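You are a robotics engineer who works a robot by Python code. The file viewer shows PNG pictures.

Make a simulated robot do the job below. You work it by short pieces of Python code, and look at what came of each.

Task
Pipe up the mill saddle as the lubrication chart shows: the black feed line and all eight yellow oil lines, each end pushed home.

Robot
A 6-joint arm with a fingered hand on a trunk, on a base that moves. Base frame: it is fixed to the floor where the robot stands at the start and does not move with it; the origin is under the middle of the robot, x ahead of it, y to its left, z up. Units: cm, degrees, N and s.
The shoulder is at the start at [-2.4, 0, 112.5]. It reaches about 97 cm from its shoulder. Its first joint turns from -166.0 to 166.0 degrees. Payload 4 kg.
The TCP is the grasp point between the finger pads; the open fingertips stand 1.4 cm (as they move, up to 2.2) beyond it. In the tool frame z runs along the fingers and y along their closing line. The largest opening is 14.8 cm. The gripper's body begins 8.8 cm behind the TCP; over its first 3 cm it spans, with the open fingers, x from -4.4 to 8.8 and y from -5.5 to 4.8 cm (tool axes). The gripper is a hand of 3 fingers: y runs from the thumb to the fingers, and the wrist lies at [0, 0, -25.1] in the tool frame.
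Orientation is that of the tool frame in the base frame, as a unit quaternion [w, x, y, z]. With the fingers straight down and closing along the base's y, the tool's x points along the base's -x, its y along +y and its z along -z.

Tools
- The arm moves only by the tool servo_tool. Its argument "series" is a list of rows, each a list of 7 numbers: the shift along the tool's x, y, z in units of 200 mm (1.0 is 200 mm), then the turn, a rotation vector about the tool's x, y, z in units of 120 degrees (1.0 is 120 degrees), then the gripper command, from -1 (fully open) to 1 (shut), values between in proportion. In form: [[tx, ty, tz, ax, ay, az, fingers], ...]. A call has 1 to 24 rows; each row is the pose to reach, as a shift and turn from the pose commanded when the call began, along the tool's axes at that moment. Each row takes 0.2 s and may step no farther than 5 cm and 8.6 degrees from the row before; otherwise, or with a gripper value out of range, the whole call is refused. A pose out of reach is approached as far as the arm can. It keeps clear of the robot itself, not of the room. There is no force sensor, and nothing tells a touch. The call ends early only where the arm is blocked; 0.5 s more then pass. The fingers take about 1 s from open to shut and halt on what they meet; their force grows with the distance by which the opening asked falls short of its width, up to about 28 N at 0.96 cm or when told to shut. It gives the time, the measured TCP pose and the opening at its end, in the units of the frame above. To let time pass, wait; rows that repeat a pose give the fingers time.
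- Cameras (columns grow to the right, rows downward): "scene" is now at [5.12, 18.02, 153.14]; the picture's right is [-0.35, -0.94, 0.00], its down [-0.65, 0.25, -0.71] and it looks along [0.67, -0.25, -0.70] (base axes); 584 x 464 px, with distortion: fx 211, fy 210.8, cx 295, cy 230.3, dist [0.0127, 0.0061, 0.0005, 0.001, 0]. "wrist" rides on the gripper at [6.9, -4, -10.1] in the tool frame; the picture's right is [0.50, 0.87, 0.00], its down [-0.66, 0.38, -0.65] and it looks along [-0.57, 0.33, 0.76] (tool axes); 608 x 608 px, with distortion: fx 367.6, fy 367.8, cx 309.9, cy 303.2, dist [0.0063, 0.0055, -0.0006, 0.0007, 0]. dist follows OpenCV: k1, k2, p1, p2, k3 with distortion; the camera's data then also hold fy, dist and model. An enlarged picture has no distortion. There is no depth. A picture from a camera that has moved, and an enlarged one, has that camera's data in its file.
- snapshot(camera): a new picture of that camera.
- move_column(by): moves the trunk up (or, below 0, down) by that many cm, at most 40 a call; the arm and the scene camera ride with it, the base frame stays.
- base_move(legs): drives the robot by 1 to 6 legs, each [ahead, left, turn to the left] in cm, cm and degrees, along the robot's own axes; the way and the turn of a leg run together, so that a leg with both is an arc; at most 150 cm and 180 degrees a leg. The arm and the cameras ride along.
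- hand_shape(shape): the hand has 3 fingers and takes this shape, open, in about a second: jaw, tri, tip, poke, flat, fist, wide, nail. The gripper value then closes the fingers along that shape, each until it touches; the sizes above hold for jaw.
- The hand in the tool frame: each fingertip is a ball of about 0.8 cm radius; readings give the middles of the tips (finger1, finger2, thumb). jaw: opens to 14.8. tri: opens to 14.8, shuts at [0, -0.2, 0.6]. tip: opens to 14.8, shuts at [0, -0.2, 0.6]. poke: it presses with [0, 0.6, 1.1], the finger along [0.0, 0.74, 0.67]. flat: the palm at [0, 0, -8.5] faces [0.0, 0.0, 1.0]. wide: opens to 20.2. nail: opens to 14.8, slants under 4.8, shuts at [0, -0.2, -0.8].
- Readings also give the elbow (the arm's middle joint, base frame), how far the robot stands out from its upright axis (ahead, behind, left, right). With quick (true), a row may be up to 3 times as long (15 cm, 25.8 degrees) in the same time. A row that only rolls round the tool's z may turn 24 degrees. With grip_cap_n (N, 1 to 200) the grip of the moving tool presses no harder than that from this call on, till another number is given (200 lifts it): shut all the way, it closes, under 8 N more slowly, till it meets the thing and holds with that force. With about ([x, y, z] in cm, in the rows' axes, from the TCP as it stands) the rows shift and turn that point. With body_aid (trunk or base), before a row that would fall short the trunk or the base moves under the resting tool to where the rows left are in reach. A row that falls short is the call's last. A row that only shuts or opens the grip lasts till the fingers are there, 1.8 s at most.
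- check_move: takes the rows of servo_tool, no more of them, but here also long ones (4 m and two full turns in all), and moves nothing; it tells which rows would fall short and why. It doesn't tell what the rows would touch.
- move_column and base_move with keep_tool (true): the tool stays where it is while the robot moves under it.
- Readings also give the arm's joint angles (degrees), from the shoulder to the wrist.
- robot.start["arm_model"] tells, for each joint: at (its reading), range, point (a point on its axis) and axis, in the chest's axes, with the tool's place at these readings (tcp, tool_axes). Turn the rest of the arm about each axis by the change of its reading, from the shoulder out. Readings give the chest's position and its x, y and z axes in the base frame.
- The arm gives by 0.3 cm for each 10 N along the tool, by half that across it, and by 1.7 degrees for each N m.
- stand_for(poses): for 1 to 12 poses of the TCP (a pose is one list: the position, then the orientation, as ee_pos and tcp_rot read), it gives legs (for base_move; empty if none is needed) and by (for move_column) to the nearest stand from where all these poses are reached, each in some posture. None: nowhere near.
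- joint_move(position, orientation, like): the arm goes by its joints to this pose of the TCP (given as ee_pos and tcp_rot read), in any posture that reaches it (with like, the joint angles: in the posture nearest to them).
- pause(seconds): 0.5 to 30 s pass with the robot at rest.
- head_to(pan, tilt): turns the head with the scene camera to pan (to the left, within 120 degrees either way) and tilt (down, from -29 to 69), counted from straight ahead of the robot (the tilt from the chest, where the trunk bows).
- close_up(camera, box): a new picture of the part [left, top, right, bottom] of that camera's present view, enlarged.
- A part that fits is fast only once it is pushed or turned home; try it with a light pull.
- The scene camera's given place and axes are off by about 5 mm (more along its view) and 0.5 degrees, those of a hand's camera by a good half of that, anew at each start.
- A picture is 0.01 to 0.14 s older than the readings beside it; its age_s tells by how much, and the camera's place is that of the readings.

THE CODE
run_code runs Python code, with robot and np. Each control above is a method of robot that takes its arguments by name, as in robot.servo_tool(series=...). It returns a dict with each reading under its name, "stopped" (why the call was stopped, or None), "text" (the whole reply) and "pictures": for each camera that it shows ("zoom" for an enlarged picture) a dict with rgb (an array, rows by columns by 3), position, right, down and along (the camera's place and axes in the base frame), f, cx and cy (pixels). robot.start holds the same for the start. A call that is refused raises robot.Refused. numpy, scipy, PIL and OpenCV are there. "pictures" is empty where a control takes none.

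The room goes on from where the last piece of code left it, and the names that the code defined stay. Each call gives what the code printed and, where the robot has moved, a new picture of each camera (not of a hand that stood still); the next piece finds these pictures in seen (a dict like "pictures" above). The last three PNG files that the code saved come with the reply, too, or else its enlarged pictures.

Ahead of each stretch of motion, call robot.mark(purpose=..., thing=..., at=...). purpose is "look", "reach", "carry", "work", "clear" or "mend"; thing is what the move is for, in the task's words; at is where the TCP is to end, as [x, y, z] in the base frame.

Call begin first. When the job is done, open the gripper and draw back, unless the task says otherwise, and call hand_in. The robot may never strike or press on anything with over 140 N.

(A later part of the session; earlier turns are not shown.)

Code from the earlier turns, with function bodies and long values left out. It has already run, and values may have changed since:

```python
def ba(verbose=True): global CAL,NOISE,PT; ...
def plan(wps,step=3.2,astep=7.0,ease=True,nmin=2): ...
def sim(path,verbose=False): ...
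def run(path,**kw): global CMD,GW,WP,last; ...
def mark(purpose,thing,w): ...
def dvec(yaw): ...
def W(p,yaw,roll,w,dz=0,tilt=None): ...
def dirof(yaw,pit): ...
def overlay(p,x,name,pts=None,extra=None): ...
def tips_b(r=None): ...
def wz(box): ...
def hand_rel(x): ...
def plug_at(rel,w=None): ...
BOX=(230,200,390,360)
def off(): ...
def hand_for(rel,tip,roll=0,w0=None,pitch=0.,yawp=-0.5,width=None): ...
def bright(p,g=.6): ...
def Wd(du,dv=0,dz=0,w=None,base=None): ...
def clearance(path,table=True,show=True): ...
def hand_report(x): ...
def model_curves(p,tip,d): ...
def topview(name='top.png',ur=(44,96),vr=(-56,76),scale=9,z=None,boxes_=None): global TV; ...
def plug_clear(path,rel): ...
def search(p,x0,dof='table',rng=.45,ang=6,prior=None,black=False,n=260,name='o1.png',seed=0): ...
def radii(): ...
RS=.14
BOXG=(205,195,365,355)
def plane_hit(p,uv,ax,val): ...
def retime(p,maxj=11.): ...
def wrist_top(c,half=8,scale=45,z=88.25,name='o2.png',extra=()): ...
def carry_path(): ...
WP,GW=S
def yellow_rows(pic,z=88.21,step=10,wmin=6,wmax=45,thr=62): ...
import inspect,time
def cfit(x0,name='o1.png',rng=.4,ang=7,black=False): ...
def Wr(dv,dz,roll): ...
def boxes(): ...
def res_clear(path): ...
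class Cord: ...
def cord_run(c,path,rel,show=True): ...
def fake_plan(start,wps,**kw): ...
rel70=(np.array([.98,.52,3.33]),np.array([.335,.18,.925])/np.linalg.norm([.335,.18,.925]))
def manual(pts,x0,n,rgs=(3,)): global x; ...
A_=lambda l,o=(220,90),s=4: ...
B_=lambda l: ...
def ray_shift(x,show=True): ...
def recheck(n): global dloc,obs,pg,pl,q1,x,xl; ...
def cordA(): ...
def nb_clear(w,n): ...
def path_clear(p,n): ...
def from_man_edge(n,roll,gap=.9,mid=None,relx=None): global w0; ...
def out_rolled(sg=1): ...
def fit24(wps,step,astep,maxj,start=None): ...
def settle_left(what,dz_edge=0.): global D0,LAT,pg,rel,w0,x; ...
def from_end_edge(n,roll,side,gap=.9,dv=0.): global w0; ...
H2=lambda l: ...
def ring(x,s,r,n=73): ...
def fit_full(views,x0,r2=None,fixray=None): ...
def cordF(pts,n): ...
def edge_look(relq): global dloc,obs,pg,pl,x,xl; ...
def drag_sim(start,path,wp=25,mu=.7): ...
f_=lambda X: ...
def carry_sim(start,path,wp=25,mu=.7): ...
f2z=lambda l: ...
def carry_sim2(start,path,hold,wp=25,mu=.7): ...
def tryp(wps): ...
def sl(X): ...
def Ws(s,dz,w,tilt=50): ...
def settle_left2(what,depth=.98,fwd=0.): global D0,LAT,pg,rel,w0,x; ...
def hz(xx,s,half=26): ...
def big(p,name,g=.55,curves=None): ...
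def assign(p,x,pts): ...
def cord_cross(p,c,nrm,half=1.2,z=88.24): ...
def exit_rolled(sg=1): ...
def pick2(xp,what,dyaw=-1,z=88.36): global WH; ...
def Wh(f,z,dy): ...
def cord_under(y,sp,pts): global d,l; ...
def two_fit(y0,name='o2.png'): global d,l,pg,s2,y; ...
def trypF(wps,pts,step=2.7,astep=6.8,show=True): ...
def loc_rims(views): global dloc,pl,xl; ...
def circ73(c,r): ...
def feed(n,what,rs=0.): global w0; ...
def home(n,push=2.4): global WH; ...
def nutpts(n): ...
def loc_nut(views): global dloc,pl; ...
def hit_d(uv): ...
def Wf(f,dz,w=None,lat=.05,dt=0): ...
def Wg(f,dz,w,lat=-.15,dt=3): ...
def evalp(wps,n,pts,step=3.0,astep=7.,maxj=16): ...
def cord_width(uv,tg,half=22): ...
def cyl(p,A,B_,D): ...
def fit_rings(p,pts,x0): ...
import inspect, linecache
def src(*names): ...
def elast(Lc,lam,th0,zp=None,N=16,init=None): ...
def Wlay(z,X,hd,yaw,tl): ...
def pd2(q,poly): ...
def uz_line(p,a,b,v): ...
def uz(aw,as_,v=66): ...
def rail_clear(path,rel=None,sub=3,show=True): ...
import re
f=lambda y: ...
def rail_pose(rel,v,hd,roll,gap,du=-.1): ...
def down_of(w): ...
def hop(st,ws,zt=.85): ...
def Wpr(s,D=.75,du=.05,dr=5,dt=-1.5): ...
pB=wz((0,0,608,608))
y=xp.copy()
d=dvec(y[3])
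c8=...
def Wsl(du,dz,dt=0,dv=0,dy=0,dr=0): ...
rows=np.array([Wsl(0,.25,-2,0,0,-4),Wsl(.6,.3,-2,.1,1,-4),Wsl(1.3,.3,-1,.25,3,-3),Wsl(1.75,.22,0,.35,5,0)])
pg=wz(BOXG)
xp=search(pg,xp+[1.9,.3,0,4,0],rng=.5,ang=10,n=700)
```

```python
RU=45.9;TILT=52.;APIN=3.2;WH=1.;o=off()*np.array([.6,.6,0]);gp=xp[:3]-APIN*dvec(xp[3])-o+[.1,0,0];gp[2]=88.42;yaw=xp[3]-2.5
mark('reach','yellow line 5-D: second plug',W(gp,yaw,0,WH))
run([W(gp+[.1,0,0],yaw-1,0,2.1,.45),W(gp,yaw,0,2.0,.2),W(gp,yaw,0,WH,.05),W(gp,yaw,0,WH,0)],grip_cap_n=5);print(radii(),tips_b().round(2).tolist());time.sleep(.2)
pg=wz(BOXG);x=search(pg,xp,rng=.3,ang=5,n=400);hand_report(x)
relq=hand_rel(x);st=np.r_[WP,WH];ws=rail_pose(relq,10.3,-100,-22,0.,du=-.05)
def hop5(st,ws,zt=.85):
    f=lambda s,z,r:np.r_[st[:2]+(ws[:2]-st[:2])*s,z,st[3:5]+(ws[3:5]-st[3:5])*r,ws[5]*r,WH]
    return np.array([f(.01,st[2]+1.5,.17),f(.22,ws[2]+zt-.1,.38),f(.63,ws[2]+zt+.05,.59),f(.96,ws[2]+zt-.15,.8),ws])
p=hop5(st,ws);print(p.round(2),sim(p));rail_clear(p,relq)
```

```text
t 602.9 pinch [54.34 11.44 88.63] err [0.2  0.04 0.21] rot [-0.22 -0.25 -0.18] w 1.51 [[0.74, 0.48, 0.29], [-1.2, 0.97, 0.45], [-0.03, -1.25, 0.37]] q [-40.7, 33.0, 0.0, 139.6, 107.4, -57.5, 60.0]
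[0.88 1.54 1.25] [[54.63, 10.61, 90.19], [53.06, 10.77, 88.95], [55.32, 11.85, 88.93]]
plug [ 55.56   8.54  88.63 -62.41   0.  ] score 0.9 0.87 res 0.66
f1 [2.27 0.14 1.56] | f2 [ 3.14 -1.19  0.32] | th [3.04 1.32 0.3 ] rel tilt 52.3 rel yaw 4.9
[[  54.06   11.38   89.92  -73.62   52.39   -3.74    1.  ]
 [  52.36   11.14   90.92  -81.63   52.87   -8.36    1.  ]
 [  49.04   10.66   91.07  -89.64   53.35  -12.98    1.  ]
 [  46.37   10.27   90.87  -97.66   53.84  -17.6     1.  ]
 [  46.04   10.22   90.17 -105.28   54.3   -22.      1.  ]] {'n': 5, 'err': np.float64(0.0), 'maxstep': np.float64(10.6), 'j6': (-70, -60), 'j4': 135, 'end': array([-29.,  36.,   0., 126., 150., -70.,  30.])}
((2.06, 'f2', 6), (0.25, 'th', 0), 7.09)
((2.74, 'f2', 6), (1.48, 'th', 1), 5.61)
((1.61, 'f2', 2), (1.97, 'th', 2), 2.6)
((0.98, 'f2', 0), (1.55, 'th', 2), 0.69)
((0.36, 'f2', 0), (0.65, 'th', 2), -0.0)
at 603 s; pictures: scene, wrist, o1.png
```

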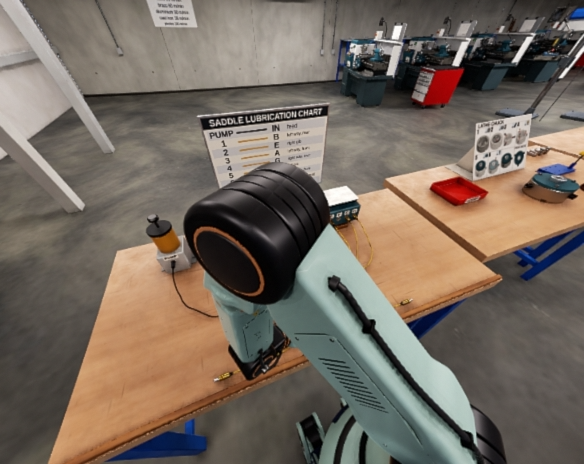

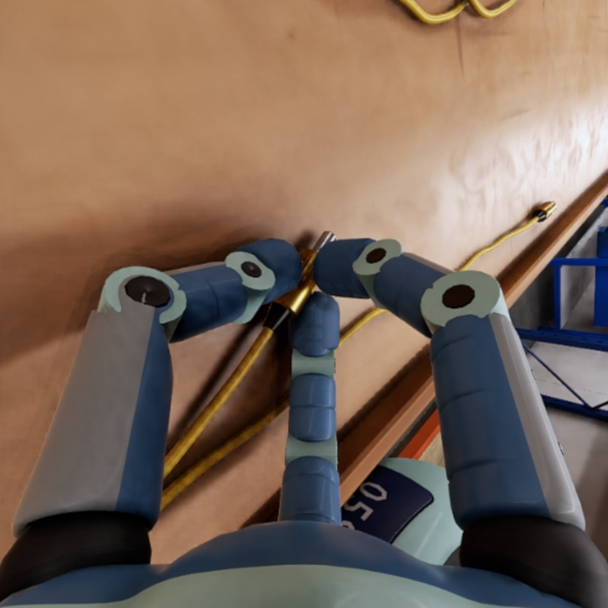

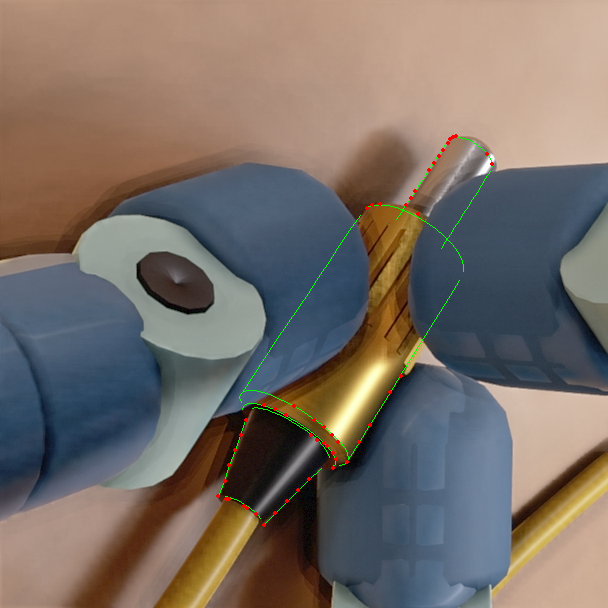

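```python
ws=rail_pose(relq,10.3,-96,-20,0.,du=-.12)
def hop5(st,ws,zt=.85):
    f=lambda s,z,r:np.r_[st[:2]+(ws[:2]-st[:2])*s,z,st[3:5]+(ws[3:5]-st[3:5])*r,ws[5]*r,WH]
    return np.array([f(.01,st[2]+1.55,.19),f(.24,ws[2]+zt-.1,.395),f(.66,ws[2]+zt+.05,.6),f(.97,ws[2]+zt-.15,.8),ws])
p=hop5(st,ws);print(sim(p));rail_clear(p,relq)
mark('carry','yellow line 5-D: second plug, on to the rail',ws);run(p,grip_cap_n=5);print(radii(),tips_b().round(2).tolist())
pg=wz(BOXG);x=cfit(plug_at(relq),rng=.35,ang=6)
```

```text
{'n': 5, 'err': np.float64(0.0), 'maxstep': np.float64(10.6), 'j6': (-68, -60), 'j4': 135, 'end': array([-32.,  35.,   0., 128., 147., -68.,  33.])}
((2.06, 'f2', 6), (0.27, 'th', 0), 7.09)
((2.7, 'f2', 6), (1.52, 'th', 1), 5.43)
((1.48, 'f2', 1), (2.02, 'th', 2), 2.34)
((0.95, 'f2', 0), (1.64, 'th', 2), 0.69)
((0.33, 'f2', 0), (0.75, 'th', 2), 0.0)
t 604.4 pinch [45.89 10.4  89.97] err [-0.09  0.16 -0.2 ] rot [-0.04 -0.04  0.06] w 1.16 [[0.68, 0.42, 0.32], [-1.12, 0.83, 0.57], [-0.06, -1.21, 0.56]] q [-31.9, 35.0, 0.0, 128.0, 147.5, -67.7, 33.2]
[0.8  1.39 1.21] [[46.22, 9.52, 91.39], [44.76, 10.41, 90.65], [46.86, 10.06, 89.79]]
plug [ 45.22   7.01  90.1  -94.21   1.2 ] score 0.94 0.93 res 0.71
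centred [ 45.63   7.17  90.36 -94.21   1.2 ]
f1 [2.36 0.02 1.15] | f2 [ 3.16 -1.16 -0.05] | th [ 2.99  1.13 -0.12] rel tilt 50.6 rel yaw 6.1
at 604 s; pictures: scene, wrist, o1.png
```

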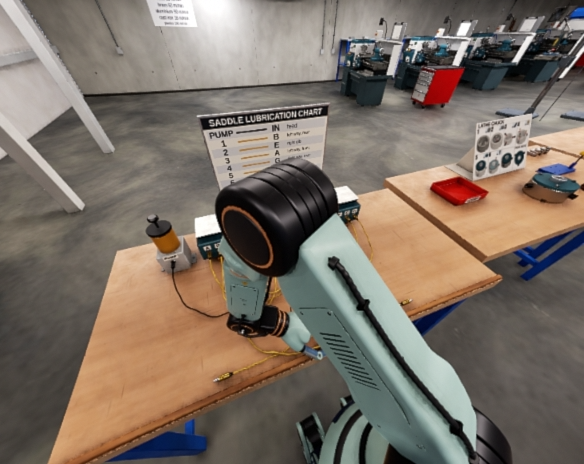

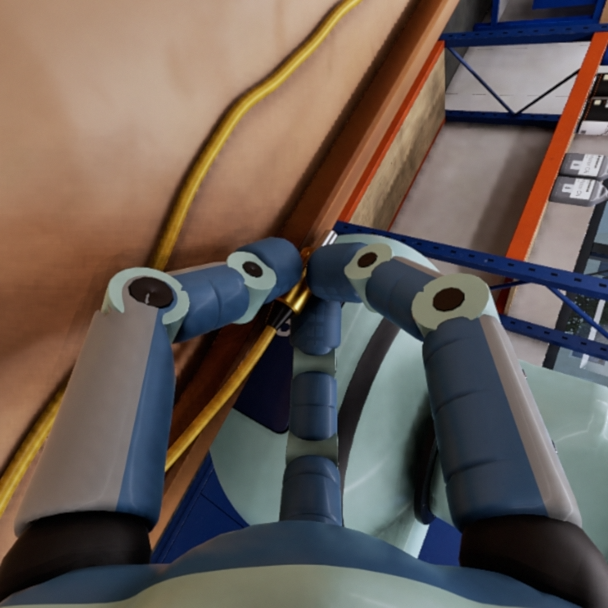

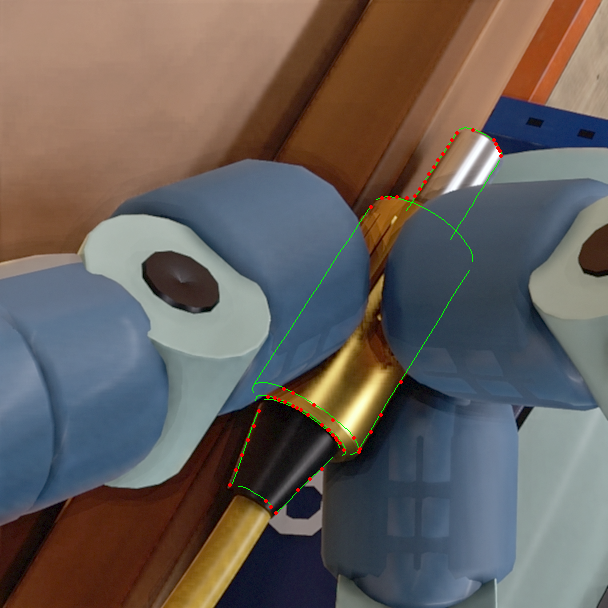

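```python
w0=np.r_[WP,WH];rows=np.array([Wpr(s,D=.66,du=.08,dr=-7,dt=-3.5) for s in(.35,.7,1)]);rail_clear(rows);print(sim(rows))
mark('work','yellow line 5-D: settle plug in the grip',rows[-1]);run(rows,grip_cap_n=1);print(radii(),tips_b().round(2).tolist());time.sleep(.5)
pg=wz(BOXG);x=cfit(np.r_[45.65,7.15,90.25,-97,0],rng=.3,ang=7);print(hand_rel(x))
```

```text
((0.16, 'f2', 0), (0.41, 'th', 2), 9)
((-0.01, 'f2', 0), (0.07, 'th', 2), 9)
((-0.2, 'f2', 0), (-0.14, 'th', 2), 9)
{'n': 3, 'err': np.float64(0.0), 'maxstep': np.float64(4.5), 'j6': (-68, -68), 'j4': 127, 'end': array([-28.,  36.,   0., 126., 151., -68.,  23.])}
t 605.5 pinch [45.93 10.25 89.62] err [-0.14  0.02  0.11] rot [-0.16  0.31  0.01] w 1.29 [[1.25, 0.83, 0.54], [-1.19, 1.09, 0.58], [-0.03, -1.31, 0.5]] q [-28.3, 35.8, 0.0, 125.6, 151.0, -67.9, 23.2]
[1.5  1.61 1.31] [[46.38, 8.64, 91.31], [44.66, 10.23, 90.59], [46.97, 9.95, 89.28]]
plug [ 45.91   6.95  90.5  -96.64   1.94] score 0.93 0.94 res 0.79
centred [ 45.6    6.86  90.35 -96.64   1.94]
f1 [1.82 0.04 1.17] | f2 [ 3.23 -1.33 -0.31] | th [ 3.27  1.34 -0.39] rel tilt 47.0 rel yaw 3.3
(array([1.625, 0.972, 2.666]), array([0.619, 0.291, 0.73 ]))
at 605 s; pictures: scene, wrist, o1.png
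```

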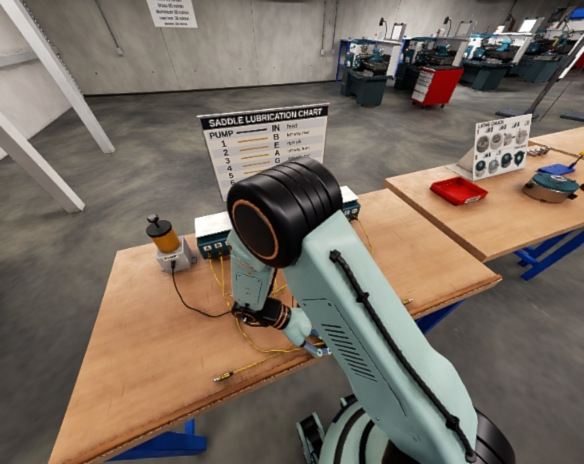

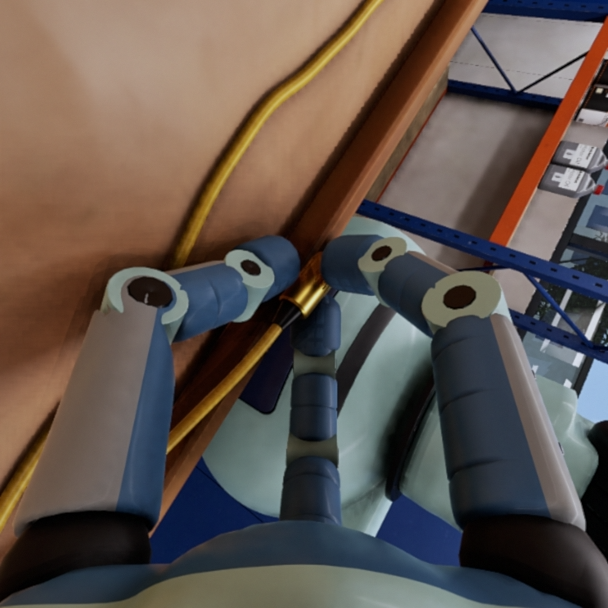

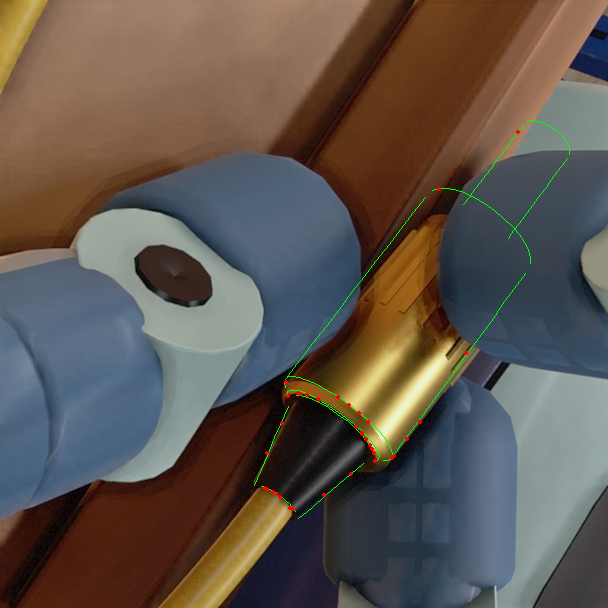

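```python
pz=hz(x,3.1,48);big(pz,'o1.png',.55)
```

```text
at 605 s; pictures: o1.png
```

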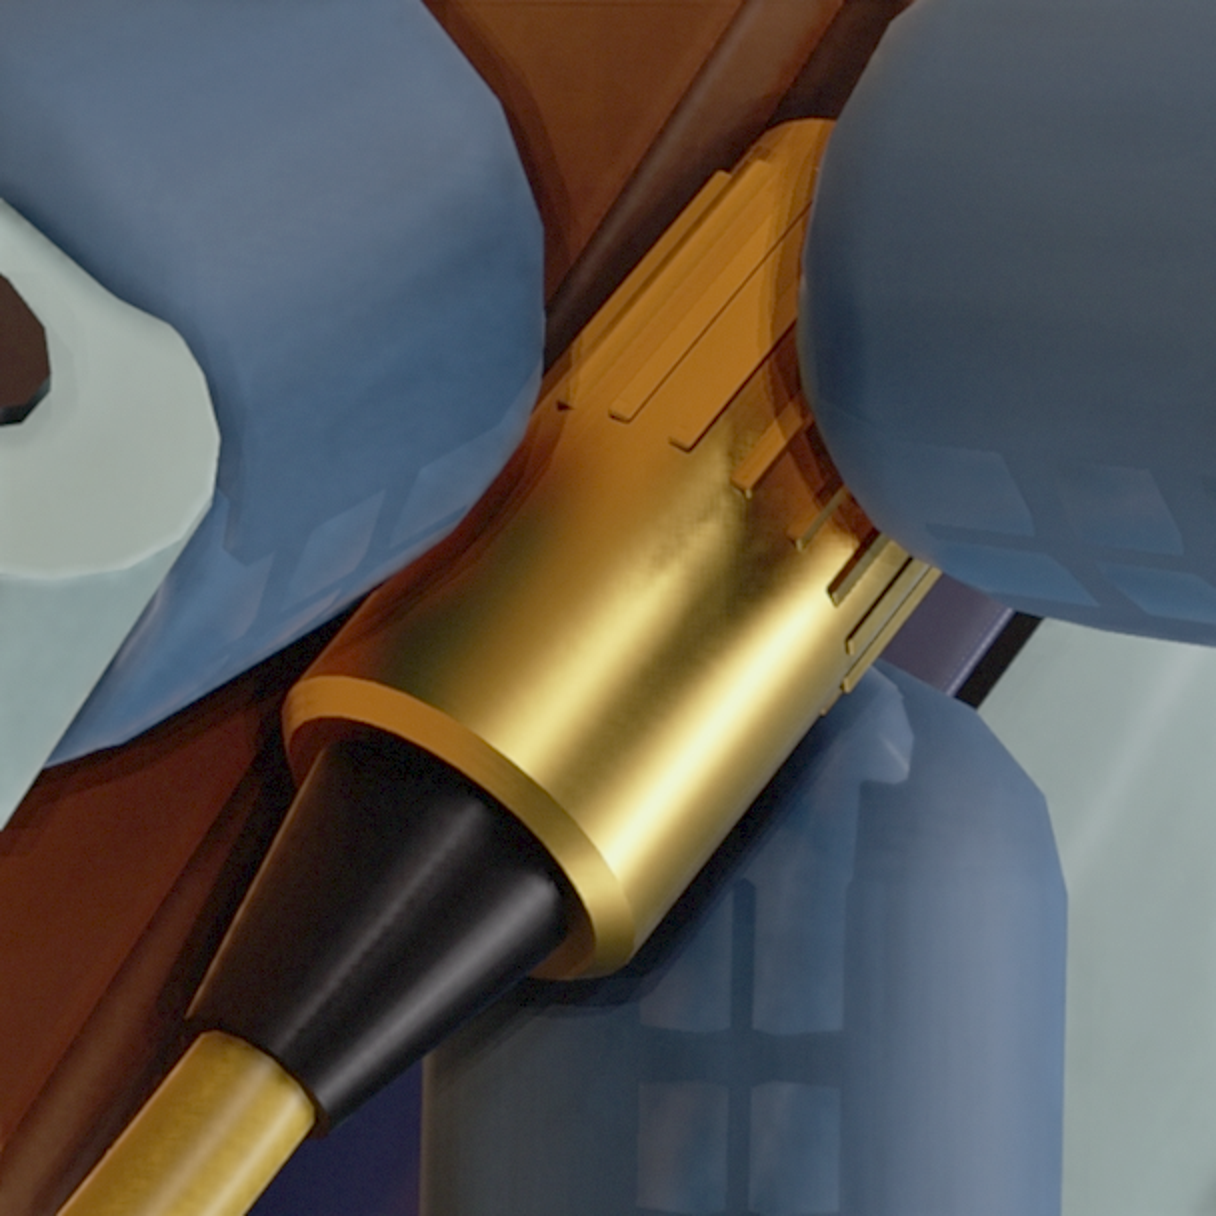

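```python
x0=np.r_[45.3,7.,90.25,-103,0]
vr=assign(pz,x0,[('front',[(780,126),(805,118),(832,120)]),('ch1',[(300,683),(330,675),(380,684),(440,712),(500,755),(560,812),(605,868),(632,920),(632,955)]),
 ('ch2',[(300,728),(330,717),(380,728),(440,760),(500,808),(555,865),(588,915),(594,950)]),('body',[(640,942),(720,838),(810,724)]),('body',[(755,145),(545,378),(340,632)]),('boot',[(550,962),(440,1045),(335,1128)]),('boot',[(320,755),(255,885),(192,1012)])])
xm=fit_full([(pz,vr)],x0);hand_report(xm);ray_shift(xm);overlay(bright(pg),xm,'o1.png');print((xm[:3]-3.2*dirof(*xm[3:])).round(2))
```

```text
[  45.09     7.014   90.274 -103.014    1.289    3.862    0.548] [0.048 0.031 0.029 0.638 0.505 0.007 0.007] 0.35
f1 [1.85 0.3  1.37] | f2 [ 3.03 -1.19 -0.18] | th [ 3.31  1.46 -0.28] rel tilt 50.5 rel yaw -2.1
ray shift -0.16 [1.27 1.31 1.44] ray [-0.88 -0.25 -0.41]
[45.81 10.13 90.2 ]
at 605 s; pictures: o1.png
```

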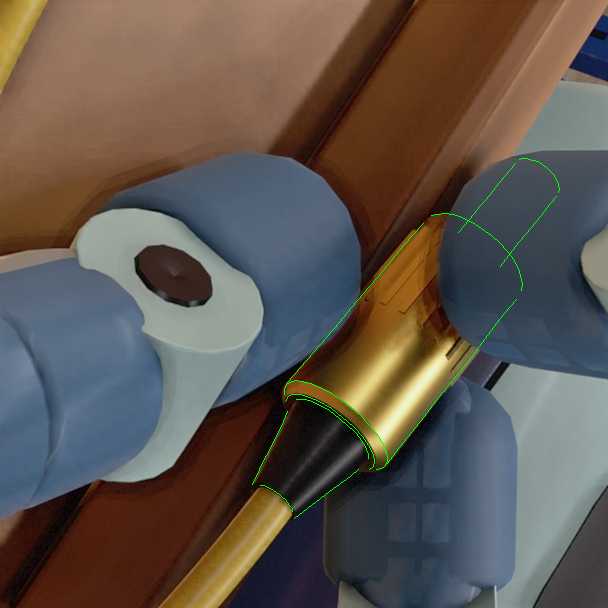

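```python
w0=np.r_[WP,.6];WH=.6;r3=Wd(.35,0,1.0);r3[5]+=2;r4=Wd(1.8,.2,2.3);r4[5]+=7;r4[3]+=4;r4[4]+=3
rows=np.array([Wd(0,0,.05),Wd(.08,0,.35),r3,r4]);rail_clear(rows)
mark('carry','yellow line 5-D: second plug',r4);run(rows,grip_cap_n=9);print(radii());time.sleep(.3)
pg=wz(BOX);x=cfit(plug_at((np.array([1.15,.6,3.2]),np.array([.42,.22,.88]))),rng=.35,ang=9);print(hand_rel(x));pz=hz(x,2.7,52);big(pz,'o2.png',.55)
```

```text
((-0.18, 'f2', 0), (-0.12, 'th', 2), 9)
((-0.05, 'f2', 0), (0.01, 'th', 2), 9)
((0.36, 'f2', 0), (0.46, 'th', 2), 9)
((1.17, 'f2', 0), (1.43, 'th', 2), 9)
t 607.0 pinch [48.07 10.34 91.85] err [ 0.21 -0.09  0.04] rot [ 0.11 -0.35  0.04] w 1.28 [[1.08, 0.52, 0.59], [-1.13, 0.94, 0.58], [0.02, -1.09, 0.52]] q [-32.0, 32.2, 0.0, 126.9, 145.1, -69.9, 30.1]
[1.2  1.47 1.09]
plug [ 47.82   7.15  92.79 -94.8    4.7 ] score 0.96 0.97 res 0.58
centred [ 47.81   7.15  92.79 -94.8    4.7 ]
f1 [1.85 0.29 0.89] | f2 [ 3.01 -1.17 -0.38] | th [ 3.04  1.16 -0.35] rel tilt 48.2 rel yaw 0.6
(array([1.439, 1.014, 2.567]), array([0.582, 0.324, 0.746]))
at 607 s; pictures: scene, wrist, o1.png, o2.png
```

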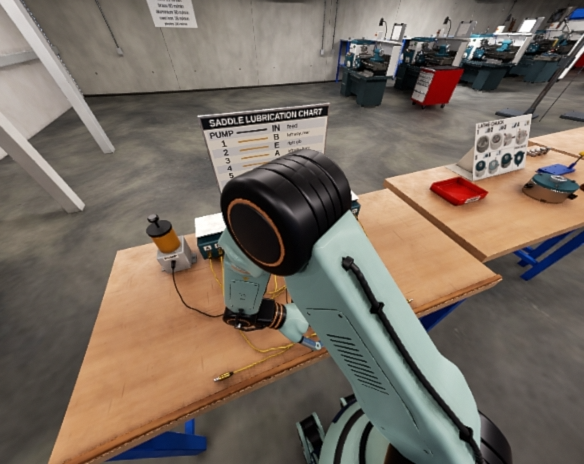

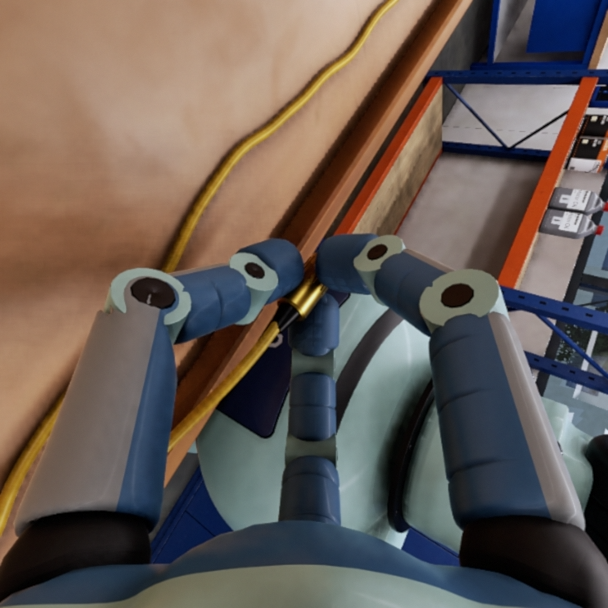

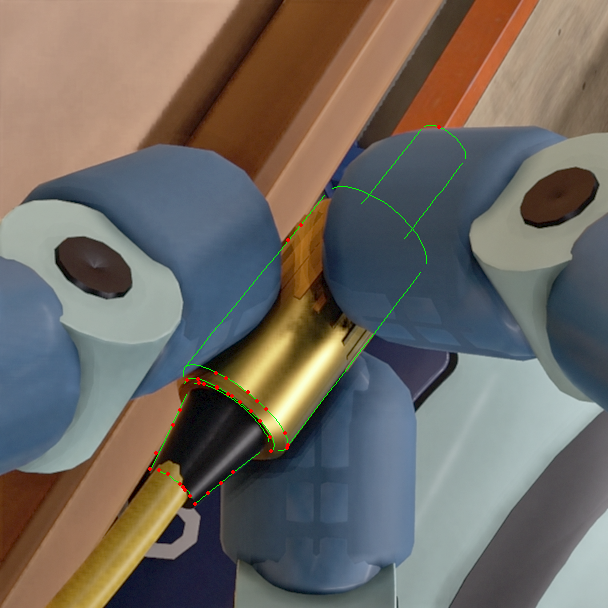

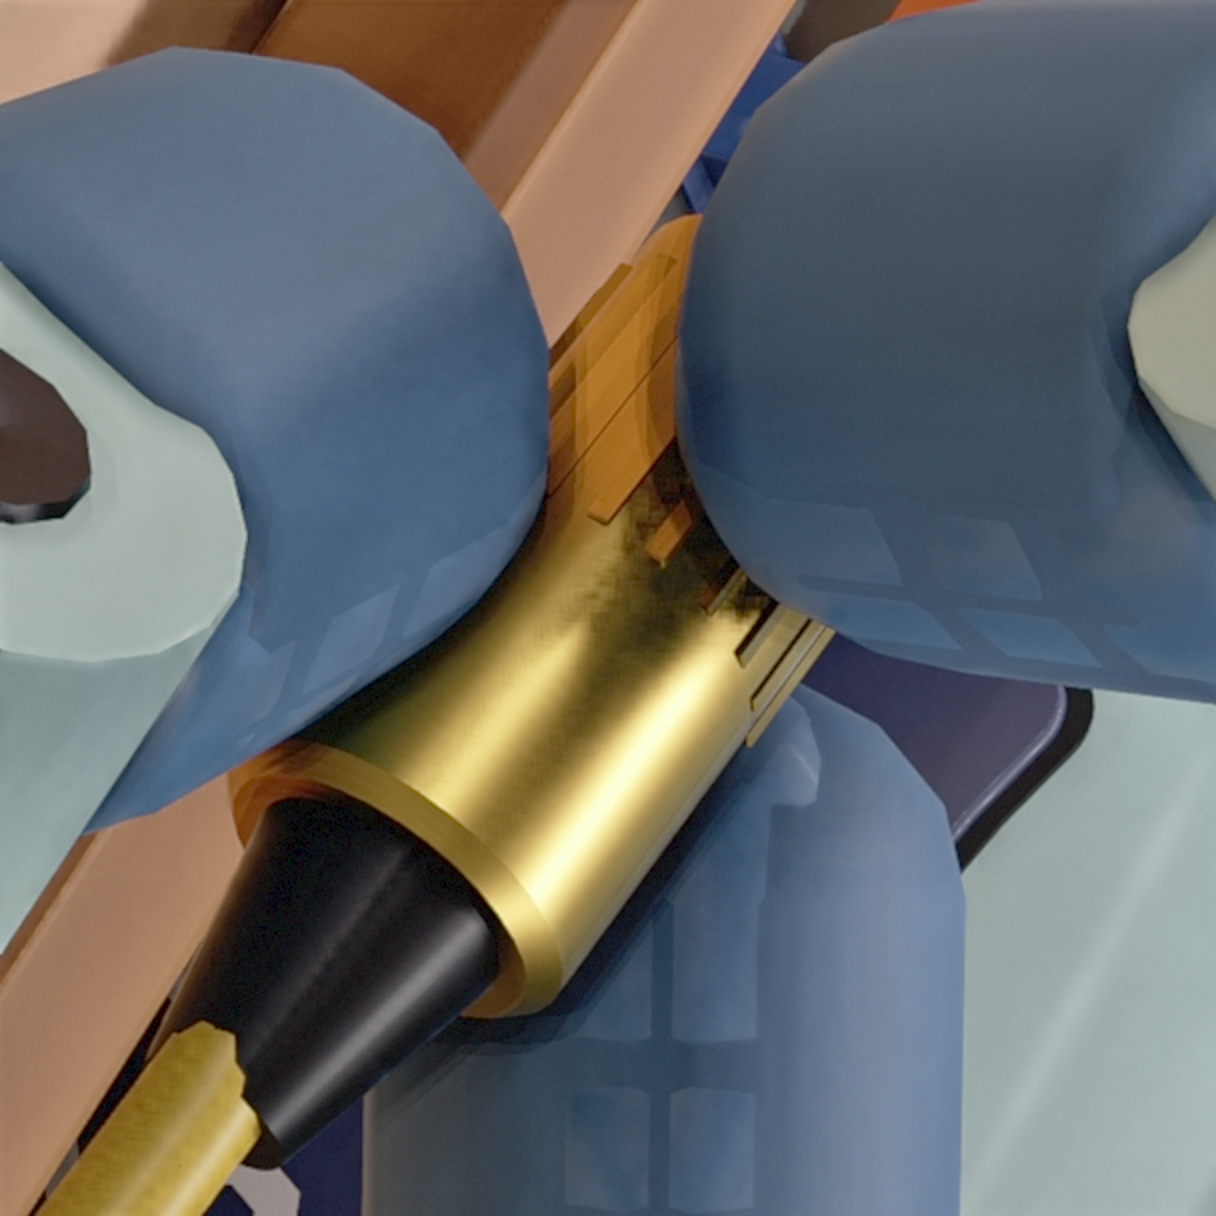

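```python
x0=np.r_[47.4,7.2,92.2,-101,-3]
vr=assign(pz,x0,[('front',[(655,232),(675,218),(698,214)]),('ch1',[(310,742),(360,760),(420,797),(480,850),(530,905),(558,955),(558,992),(229,785)]),
 ('ch2',[(265,782),(300,778),(350,795),(410,835),(465,885),(510,945),(527,985)]),('body',[(570,972),(650,868),(735,758)]),('body',[(635,256)]),('boot',[(490,985),(390,1072),(292,1155)]),('boot',[(268,808),(215,915),(160,1028)])])
xm=fit_full([(pz,vr)],x0);hand_report(xm);ray_shift(xm);print(hand_rel(xm))
pz2=hz(xm,2.7,52);big(pz2,'o1.png',.55,curves=[c for k,c in model_curves(pz2,xm[:3],dirof(*xm[3:])).items()])
```

```text
[ 47.557   7.251  92.562 -99.025   1.236   3.861   0.55 ] [0.047 0.03  0.042 0.5   0.495 0.01  0.013] 0.59
f1 [1.87 0.37 1.04] | f2 [ 2.84 -1.13 -0.32] | th [ 2.99  1.2  -0.29] rel tilt 52.9 rel yaw -2.2
ray shift 0.04 [1.14 1.15 1.24] ray [-0.79 -0.35 -0.5 ]
(array([1.104, 1.025, 2.694]), array([0.503, 0.335, 0.797]))
at 607 s; pictures: o1.png
```

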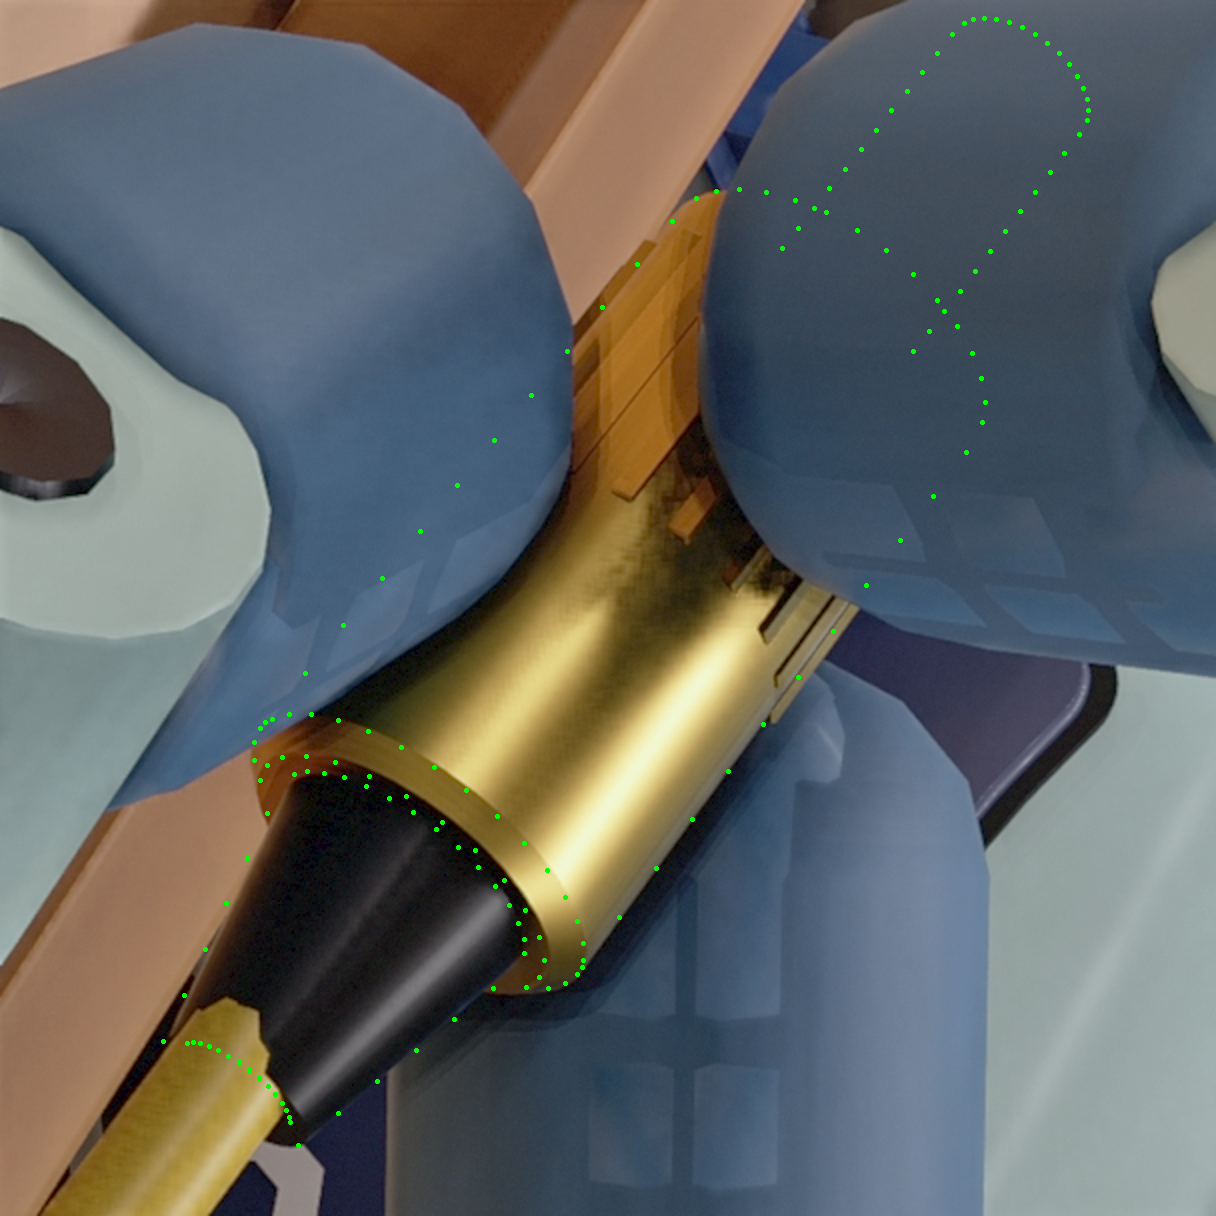

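```python
x=xm.copy();relq=hand_rel(x)
for nm_,rl in(('now',relq),('70',rel70)):
  for roll in(42,48,54,60,66,-54,-60):
    w=hand_for(rl,PT['5']+[1.3,0,0],roll,width=.6);print(nm_,roll,w[3:5].round(0),nb_clear(w,'5'),{k:v for k,v in clearance([w],show=False).items() if 'plug' not in k})
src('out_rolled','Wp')
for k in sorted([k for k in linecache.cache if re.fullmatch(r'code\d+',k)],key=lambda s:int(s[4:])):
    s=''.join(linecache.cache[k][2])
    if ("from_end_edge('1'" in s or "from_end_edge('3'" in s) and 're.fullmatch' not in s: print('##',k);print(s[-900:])
```

```text
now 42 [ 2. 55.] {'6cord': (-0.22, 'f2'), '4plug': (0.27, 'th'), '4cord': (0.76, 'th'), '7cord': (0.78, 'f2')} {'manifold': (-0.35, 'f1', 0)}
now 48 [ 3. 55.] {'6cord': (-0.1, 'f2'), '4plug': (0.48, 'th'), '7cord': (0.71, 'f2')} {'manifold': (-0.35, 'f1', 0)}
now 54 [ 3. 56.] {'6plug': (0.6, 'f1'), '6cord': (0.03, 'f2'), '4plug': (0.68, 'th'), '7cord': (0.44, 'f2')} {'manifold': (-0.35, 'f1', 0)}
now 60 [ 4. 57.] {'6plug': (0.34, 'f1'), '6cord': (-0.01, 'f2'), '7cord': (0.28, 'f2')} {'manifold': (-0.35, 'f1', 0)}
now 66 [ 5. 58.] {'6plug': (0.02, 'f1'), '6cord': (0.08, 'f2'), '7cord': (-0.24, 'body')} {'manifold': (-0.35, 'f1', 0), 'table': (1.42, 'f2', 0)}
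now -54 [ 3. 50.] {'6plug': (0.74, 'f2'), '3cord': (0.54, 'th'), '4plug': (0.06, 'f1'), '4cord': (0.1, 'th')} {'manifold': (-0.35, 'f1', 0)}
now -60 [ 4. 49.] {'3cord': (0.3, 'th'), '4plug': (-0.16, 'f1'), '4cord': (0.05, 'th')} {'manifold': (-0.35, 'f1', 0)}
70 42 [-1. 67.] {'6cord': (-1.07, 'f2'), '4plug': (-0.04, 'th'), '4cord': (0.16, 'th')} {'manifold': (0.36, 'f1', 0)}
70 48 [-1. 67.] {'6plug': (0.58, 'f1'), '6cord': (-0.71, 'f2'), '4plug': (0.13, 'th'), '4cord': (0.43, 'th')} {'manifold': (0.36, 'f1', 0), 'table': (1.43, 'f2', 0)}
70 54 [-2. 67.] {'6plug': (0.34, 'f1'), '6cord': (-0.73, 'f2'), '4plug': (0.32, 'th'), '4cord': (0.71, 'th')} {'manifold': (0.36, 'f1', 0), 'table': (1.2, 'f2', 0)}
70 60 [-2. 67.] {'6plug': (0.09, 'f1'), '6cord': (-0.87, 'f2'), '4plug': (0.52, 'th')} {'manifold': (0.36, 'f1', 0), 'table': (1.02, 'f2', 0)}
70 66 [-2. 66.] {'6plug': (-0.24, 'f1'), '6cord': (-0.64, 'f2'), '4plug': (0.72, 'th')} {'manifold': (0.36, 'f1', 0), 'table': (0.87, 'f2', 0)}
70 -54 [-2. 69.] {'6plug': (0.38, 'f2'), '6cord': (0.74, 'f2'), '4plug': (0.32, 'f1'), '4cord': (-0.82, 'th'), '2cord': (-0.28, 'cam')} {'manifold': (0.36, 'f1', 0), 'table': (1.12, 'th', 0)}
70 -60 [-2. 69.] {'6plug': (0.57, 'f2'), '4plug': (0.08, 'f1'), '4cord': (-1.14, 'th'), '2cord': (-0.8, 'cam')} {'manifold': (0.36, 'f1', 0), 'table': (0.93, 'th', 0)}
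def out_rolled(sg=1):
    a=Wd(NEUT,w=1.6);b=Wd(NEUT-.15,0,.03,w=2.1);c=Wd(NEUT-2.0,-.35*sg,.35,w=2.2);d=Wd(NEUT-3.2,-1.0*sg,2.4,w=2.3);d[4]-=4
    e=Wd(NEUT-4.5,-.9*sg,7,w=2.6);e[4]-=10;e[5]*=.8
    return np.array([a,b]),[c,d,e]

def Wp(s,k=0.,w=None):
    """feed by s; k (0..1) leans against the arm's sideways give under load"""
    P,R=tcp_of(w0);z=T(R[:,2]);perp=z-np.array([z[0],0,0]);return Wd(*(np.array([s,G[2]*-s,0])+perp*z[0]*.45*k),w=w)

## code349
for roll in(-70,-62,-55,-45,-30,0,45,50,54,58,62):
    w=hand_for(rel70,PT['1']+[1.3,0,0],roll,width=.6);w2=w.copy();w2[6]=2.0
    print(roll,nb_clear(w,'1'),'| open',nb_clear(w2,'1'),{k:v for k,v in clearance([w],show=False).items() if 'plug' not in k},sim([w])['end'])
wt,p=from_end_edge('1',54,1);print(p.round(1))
at 607 s; pictures: none, as the robot has not moved
```

```python
import time
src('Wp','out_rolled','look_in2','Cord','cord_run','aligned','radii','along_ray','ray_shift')
print(WP,GW,WH,relq,rel70,RS)
for nm_,rl in(('now',relq),('70',rel70)):
  for roll in(48,54,60):
    w=hand_for(rl,PT['5']+[1.3,0,0],roll,width=.6);print(nm_,roll,w.round(1),nb_clear(w,'5'),{k:v for k,v in clearance([w],show=False).items() if 'plug' not in k},sim([w])['end'])
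topview('top.png',ur=(42,92),vr=(-30,50),scale=13.5,z=88.2)
```

```text
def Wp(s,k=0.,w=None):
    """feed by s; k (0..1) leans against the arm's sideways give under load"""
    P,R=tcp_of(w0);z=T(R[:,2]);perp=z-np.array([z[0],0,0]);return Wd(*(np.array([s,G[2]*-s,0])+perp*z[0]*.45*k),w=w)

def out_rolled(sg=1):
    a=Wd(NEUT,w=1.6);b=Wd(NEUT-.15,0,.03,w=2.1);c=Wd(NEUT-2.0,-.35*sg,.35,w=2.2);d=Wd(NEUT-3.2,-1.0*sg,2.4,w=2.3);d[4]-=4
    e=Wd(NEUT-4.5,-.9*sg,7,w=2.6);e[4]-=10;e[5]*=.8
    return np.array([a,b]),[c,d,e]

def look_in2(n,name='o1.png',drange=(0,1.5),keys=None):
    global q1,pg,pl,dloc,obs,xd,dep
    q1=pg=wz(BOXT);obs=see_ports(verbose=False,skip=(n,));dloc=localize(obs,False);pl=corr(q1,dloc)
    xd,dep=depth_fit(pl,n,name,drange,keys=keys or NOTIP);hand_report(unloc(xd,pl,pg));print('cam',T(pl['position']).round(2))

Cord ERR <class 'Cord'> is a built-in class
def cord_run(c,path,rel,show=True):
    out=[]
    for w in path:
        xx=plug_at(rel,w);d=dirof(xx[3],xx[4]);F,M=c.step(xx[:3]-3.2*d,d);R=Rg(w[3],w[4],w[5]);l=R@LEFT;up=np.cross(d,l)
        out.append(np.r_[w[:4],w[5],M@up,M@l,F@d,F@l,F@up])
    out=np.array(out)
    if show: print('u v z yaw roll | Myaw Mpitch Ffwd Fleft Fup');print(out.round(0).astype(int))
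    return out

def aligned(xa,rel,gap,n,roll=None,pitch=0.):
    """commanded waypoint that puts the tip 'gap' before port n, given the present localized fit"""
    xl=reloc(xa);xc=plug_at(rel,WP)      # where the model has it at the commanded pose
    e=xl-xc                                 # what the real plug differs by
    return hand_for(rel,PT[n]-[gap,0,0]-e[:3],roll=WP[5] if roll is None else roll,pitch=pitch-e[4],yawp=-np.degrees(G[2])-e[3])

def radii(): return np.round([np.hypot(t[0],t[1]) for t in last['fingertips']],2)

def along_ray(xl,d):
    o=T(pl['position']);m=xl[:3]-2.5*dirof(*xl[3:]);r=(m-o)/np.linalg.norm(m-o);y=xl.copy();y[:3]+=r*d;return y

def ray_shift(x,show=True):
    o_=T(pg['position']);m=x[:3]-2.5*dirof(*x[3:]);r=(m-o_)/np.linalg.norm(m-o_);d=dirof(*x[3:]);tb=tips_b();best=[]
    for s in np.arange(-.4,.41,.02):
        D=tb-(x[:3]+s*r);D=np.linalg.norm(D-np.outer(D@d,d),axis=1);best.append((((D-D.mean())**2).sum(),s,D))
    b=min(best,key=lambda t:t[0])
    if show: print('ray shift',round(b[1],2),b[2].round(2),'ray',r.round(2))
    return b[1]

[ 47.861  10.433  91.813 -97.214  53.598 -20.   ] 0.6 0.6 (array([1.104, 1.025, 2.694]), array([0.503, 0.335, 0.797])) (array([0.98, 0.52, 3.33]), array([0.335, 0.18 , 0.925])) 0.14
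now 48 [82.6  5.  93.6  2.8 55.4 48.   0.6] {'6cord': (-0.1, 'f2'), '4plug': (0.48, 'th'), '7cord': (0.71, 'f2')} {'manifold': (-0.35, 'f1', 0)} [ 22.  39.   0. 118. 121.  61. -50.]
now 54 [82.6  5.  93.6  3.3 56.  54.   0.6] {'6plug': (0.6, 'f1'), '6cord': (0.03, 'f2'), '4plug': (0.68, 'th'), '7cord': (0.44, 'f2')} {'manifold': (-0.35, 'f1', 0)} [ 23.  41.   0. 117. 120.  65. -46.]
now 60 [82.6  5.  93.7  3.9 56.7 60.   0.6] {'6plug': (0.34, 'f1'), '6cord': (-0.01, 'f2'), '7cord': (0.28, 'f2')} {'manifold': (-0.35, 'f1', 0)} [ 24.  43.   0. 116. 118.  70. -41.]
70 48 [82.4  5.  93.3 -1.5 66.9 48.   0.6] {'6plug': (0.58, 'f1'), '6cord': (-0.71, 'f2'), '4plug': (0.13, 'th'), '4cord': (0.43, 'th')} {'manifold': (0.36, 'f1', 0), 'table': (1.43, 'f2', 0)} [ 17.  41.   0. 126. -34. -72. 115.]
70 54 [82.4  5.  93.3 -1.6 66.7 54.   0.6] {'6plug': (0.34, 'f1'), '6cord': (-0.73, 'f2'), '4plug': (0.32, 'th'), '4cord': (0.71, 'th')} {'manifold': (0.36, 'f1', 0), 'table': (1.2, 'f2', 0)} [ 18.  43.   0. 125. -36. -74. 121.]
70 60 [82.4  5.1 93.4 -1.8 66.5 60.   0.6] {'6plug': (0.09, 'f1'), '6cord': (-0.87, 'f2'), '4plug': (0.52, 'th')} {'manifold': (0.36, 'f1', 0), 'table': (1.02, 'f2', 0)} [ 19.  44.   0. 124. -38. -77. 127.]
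at 607 s; pictures: top.png
```

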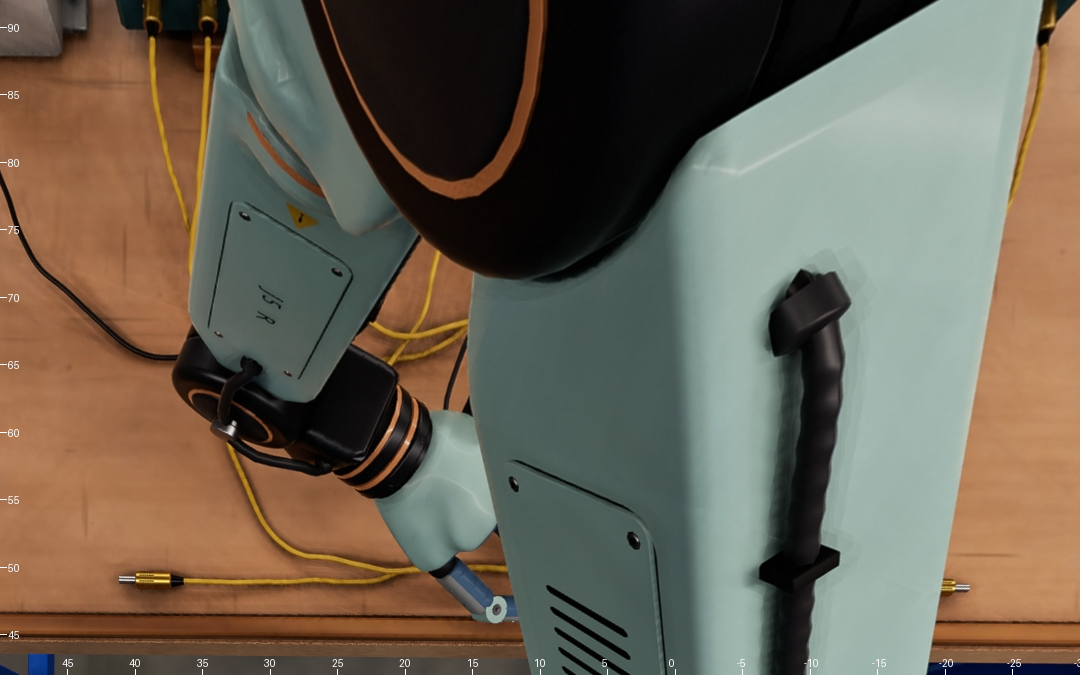

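```python
d_=relq[1]*.55+rel70[1]*.45;relm=(relq[0]*.6+rel70[0]*.4,d_/np.linalg.norm(d_))
st=np.r_[WP,WH];wt=hand_for(relm,PT['5']-[1.0,0,0],54,width=.6);print(wt.round(2))
for r in(relq,relm,rel70): print((PT['5']-plug_at(r,wt)[:3]).round(2),plug_at(r,wt)[3:].round(1))
ptsF=[[87.5,26.6,93.79],[84,26.6,93.79],[79,27,92.2],[73,29,89],[66,32,88.3],[58,33,88.25],[53,30.5,88.25],[50.8,26,88.25],[49.8,20,89],[48.5,14.5,91.6],[47.9,10.4,92]]
m3=wt+[-1.0,-.1,.7,-1,0,-1,0]
for wps in([[52,9.5,95.5,-84,57,-8,.6],[61,6.5,99,-58,60,12,.6],[71,4.5,100,-28,60,35,.6],[78,4.7,97.6,-5,60,50,.6],m3,wt],
           [[52,9,95.5,-84,57,-8,.6],[60,4,99,-58,60,12,.6],[70,2.5,100,-28,60,35,.6],[77.8,4.3,97.6,-5,60,50,.6],m3,wt]):
    p=plan(wps,step=3.3,astep=7.6);p=retime(p,15);p[:,6]=.6
    print(sim(p));clearance(p);plug_clear(p,relq);plug_clear(p,rel70);path_clear(p,'5')
print(sim(p,True))
```

```text
[80.25  5.02 93.49  1.07 60.82 54.    0.6 ]
[ 1.15  0.29 -0.03] [-6.6  2.8]
[ 1. -0.  0.] [-0.5  0. ]
[ 0.78 -0.44  0.04] [ 7.  -3.5]
{'n': 22, 'err': np.float64(3.01), 'maxstep': np.float64(13.7), 'j6': (-71, -51), 'j4': 147, 'end': array([ 22.,  40.,   0., 125., -50., -71., 125.])}
clear {'plug6': (0.75, 'f1', 21), 'plug4': (1.07, 'th', 21)}
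plug clear (np.float64(0.9), 'manifold', 21)
plug clear (np.float64(0.54), 'manifold', 21)
neighbours {'6cord': (-0.83, 'f2', 20), '6plug': (0.65, 'f1', 21)}
{'n': 22, 'err': np.float64(4.06), 'maxstep': np.float64(14.6), 'j6': (-71, -47), 'j4': 147, 'end': array([ 22.,  40.,   0., 125., -50., -71., 125.])}
clear {'plug6': (0.75, 'f1', 21), 'plug4': (1.07, 'th', 21)}
plug clear (np.float64(0.9), 'manifold', 21)
plug clear (np.float64(0.54), 'manifold', 21)
neighbours {'6cord': (-0.82, 'f2', 20), '6plug': (0.65, 'f1', 21)}
[[-33.  32.   0. 127. 143. -70.  31.   2.]
 [-35.  29.   0. 129. 138. -71.  35.   5.]
 [-36.  26.   0. 132. 131. -70.  39.   7.]
 [-37.  24.   0. 135. 124. -69.  43.   8.]
 [-36.  21.   0. 140. 115. -68.  48.   9.]
 [-34.  19.   0. 144. 105. -66.  53.  10.]
 [-31.  17.   0. 147.  94. -64.  58.  11.]
 [-28.  16.   0. 147.  86. -63.  61.   8.]
 [-24.  15.   0. 147.  77. -60.  64.   9.]
 [-19.  14.   0. 147.  66. -56.  67.  11.]
 [-12.  12.   0. 147.  51. -52.  73.  15.]
 [ -8.  12.   0. 147.  42. -49.  78.  10.]
 [ -3.  12.   0. 147.  29. -47.  84.  12.]
 [  3.  12.   0. 147.  15. -47.  93.  15.]
 [  8.  14.   0. 147.   1. -50. 100.  14.]
 [ 12.  17.   0. 147. -10. -55. 105.  10.]
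 [ 15.  19.   0. 147. -16. -60. 108.   7.]
 [ 18.  23.   0. 144. -26. -65. 113.  10.]
 [ 21.  27.   0. 138. -37. -66. 119.  11.]
 [ 22.  33.   0. 132. -46. -68. 123.   9.]
 [ 22.  39.   0. 127. -49. -71. 124.   6.]
 [ 22.  40.   0. 125. -50. -71. 125.   2.]]
{'n': 22, 'err': np.float64(4.06), 'maxstep': np.float64(14.6), 'j6': (-71, -47), 'j4': 147, 'end': array([ 22.,  40.,   0., 125., -50., -71., 125.])}
at 607 s; pictures: none, as the robot has not moved
```

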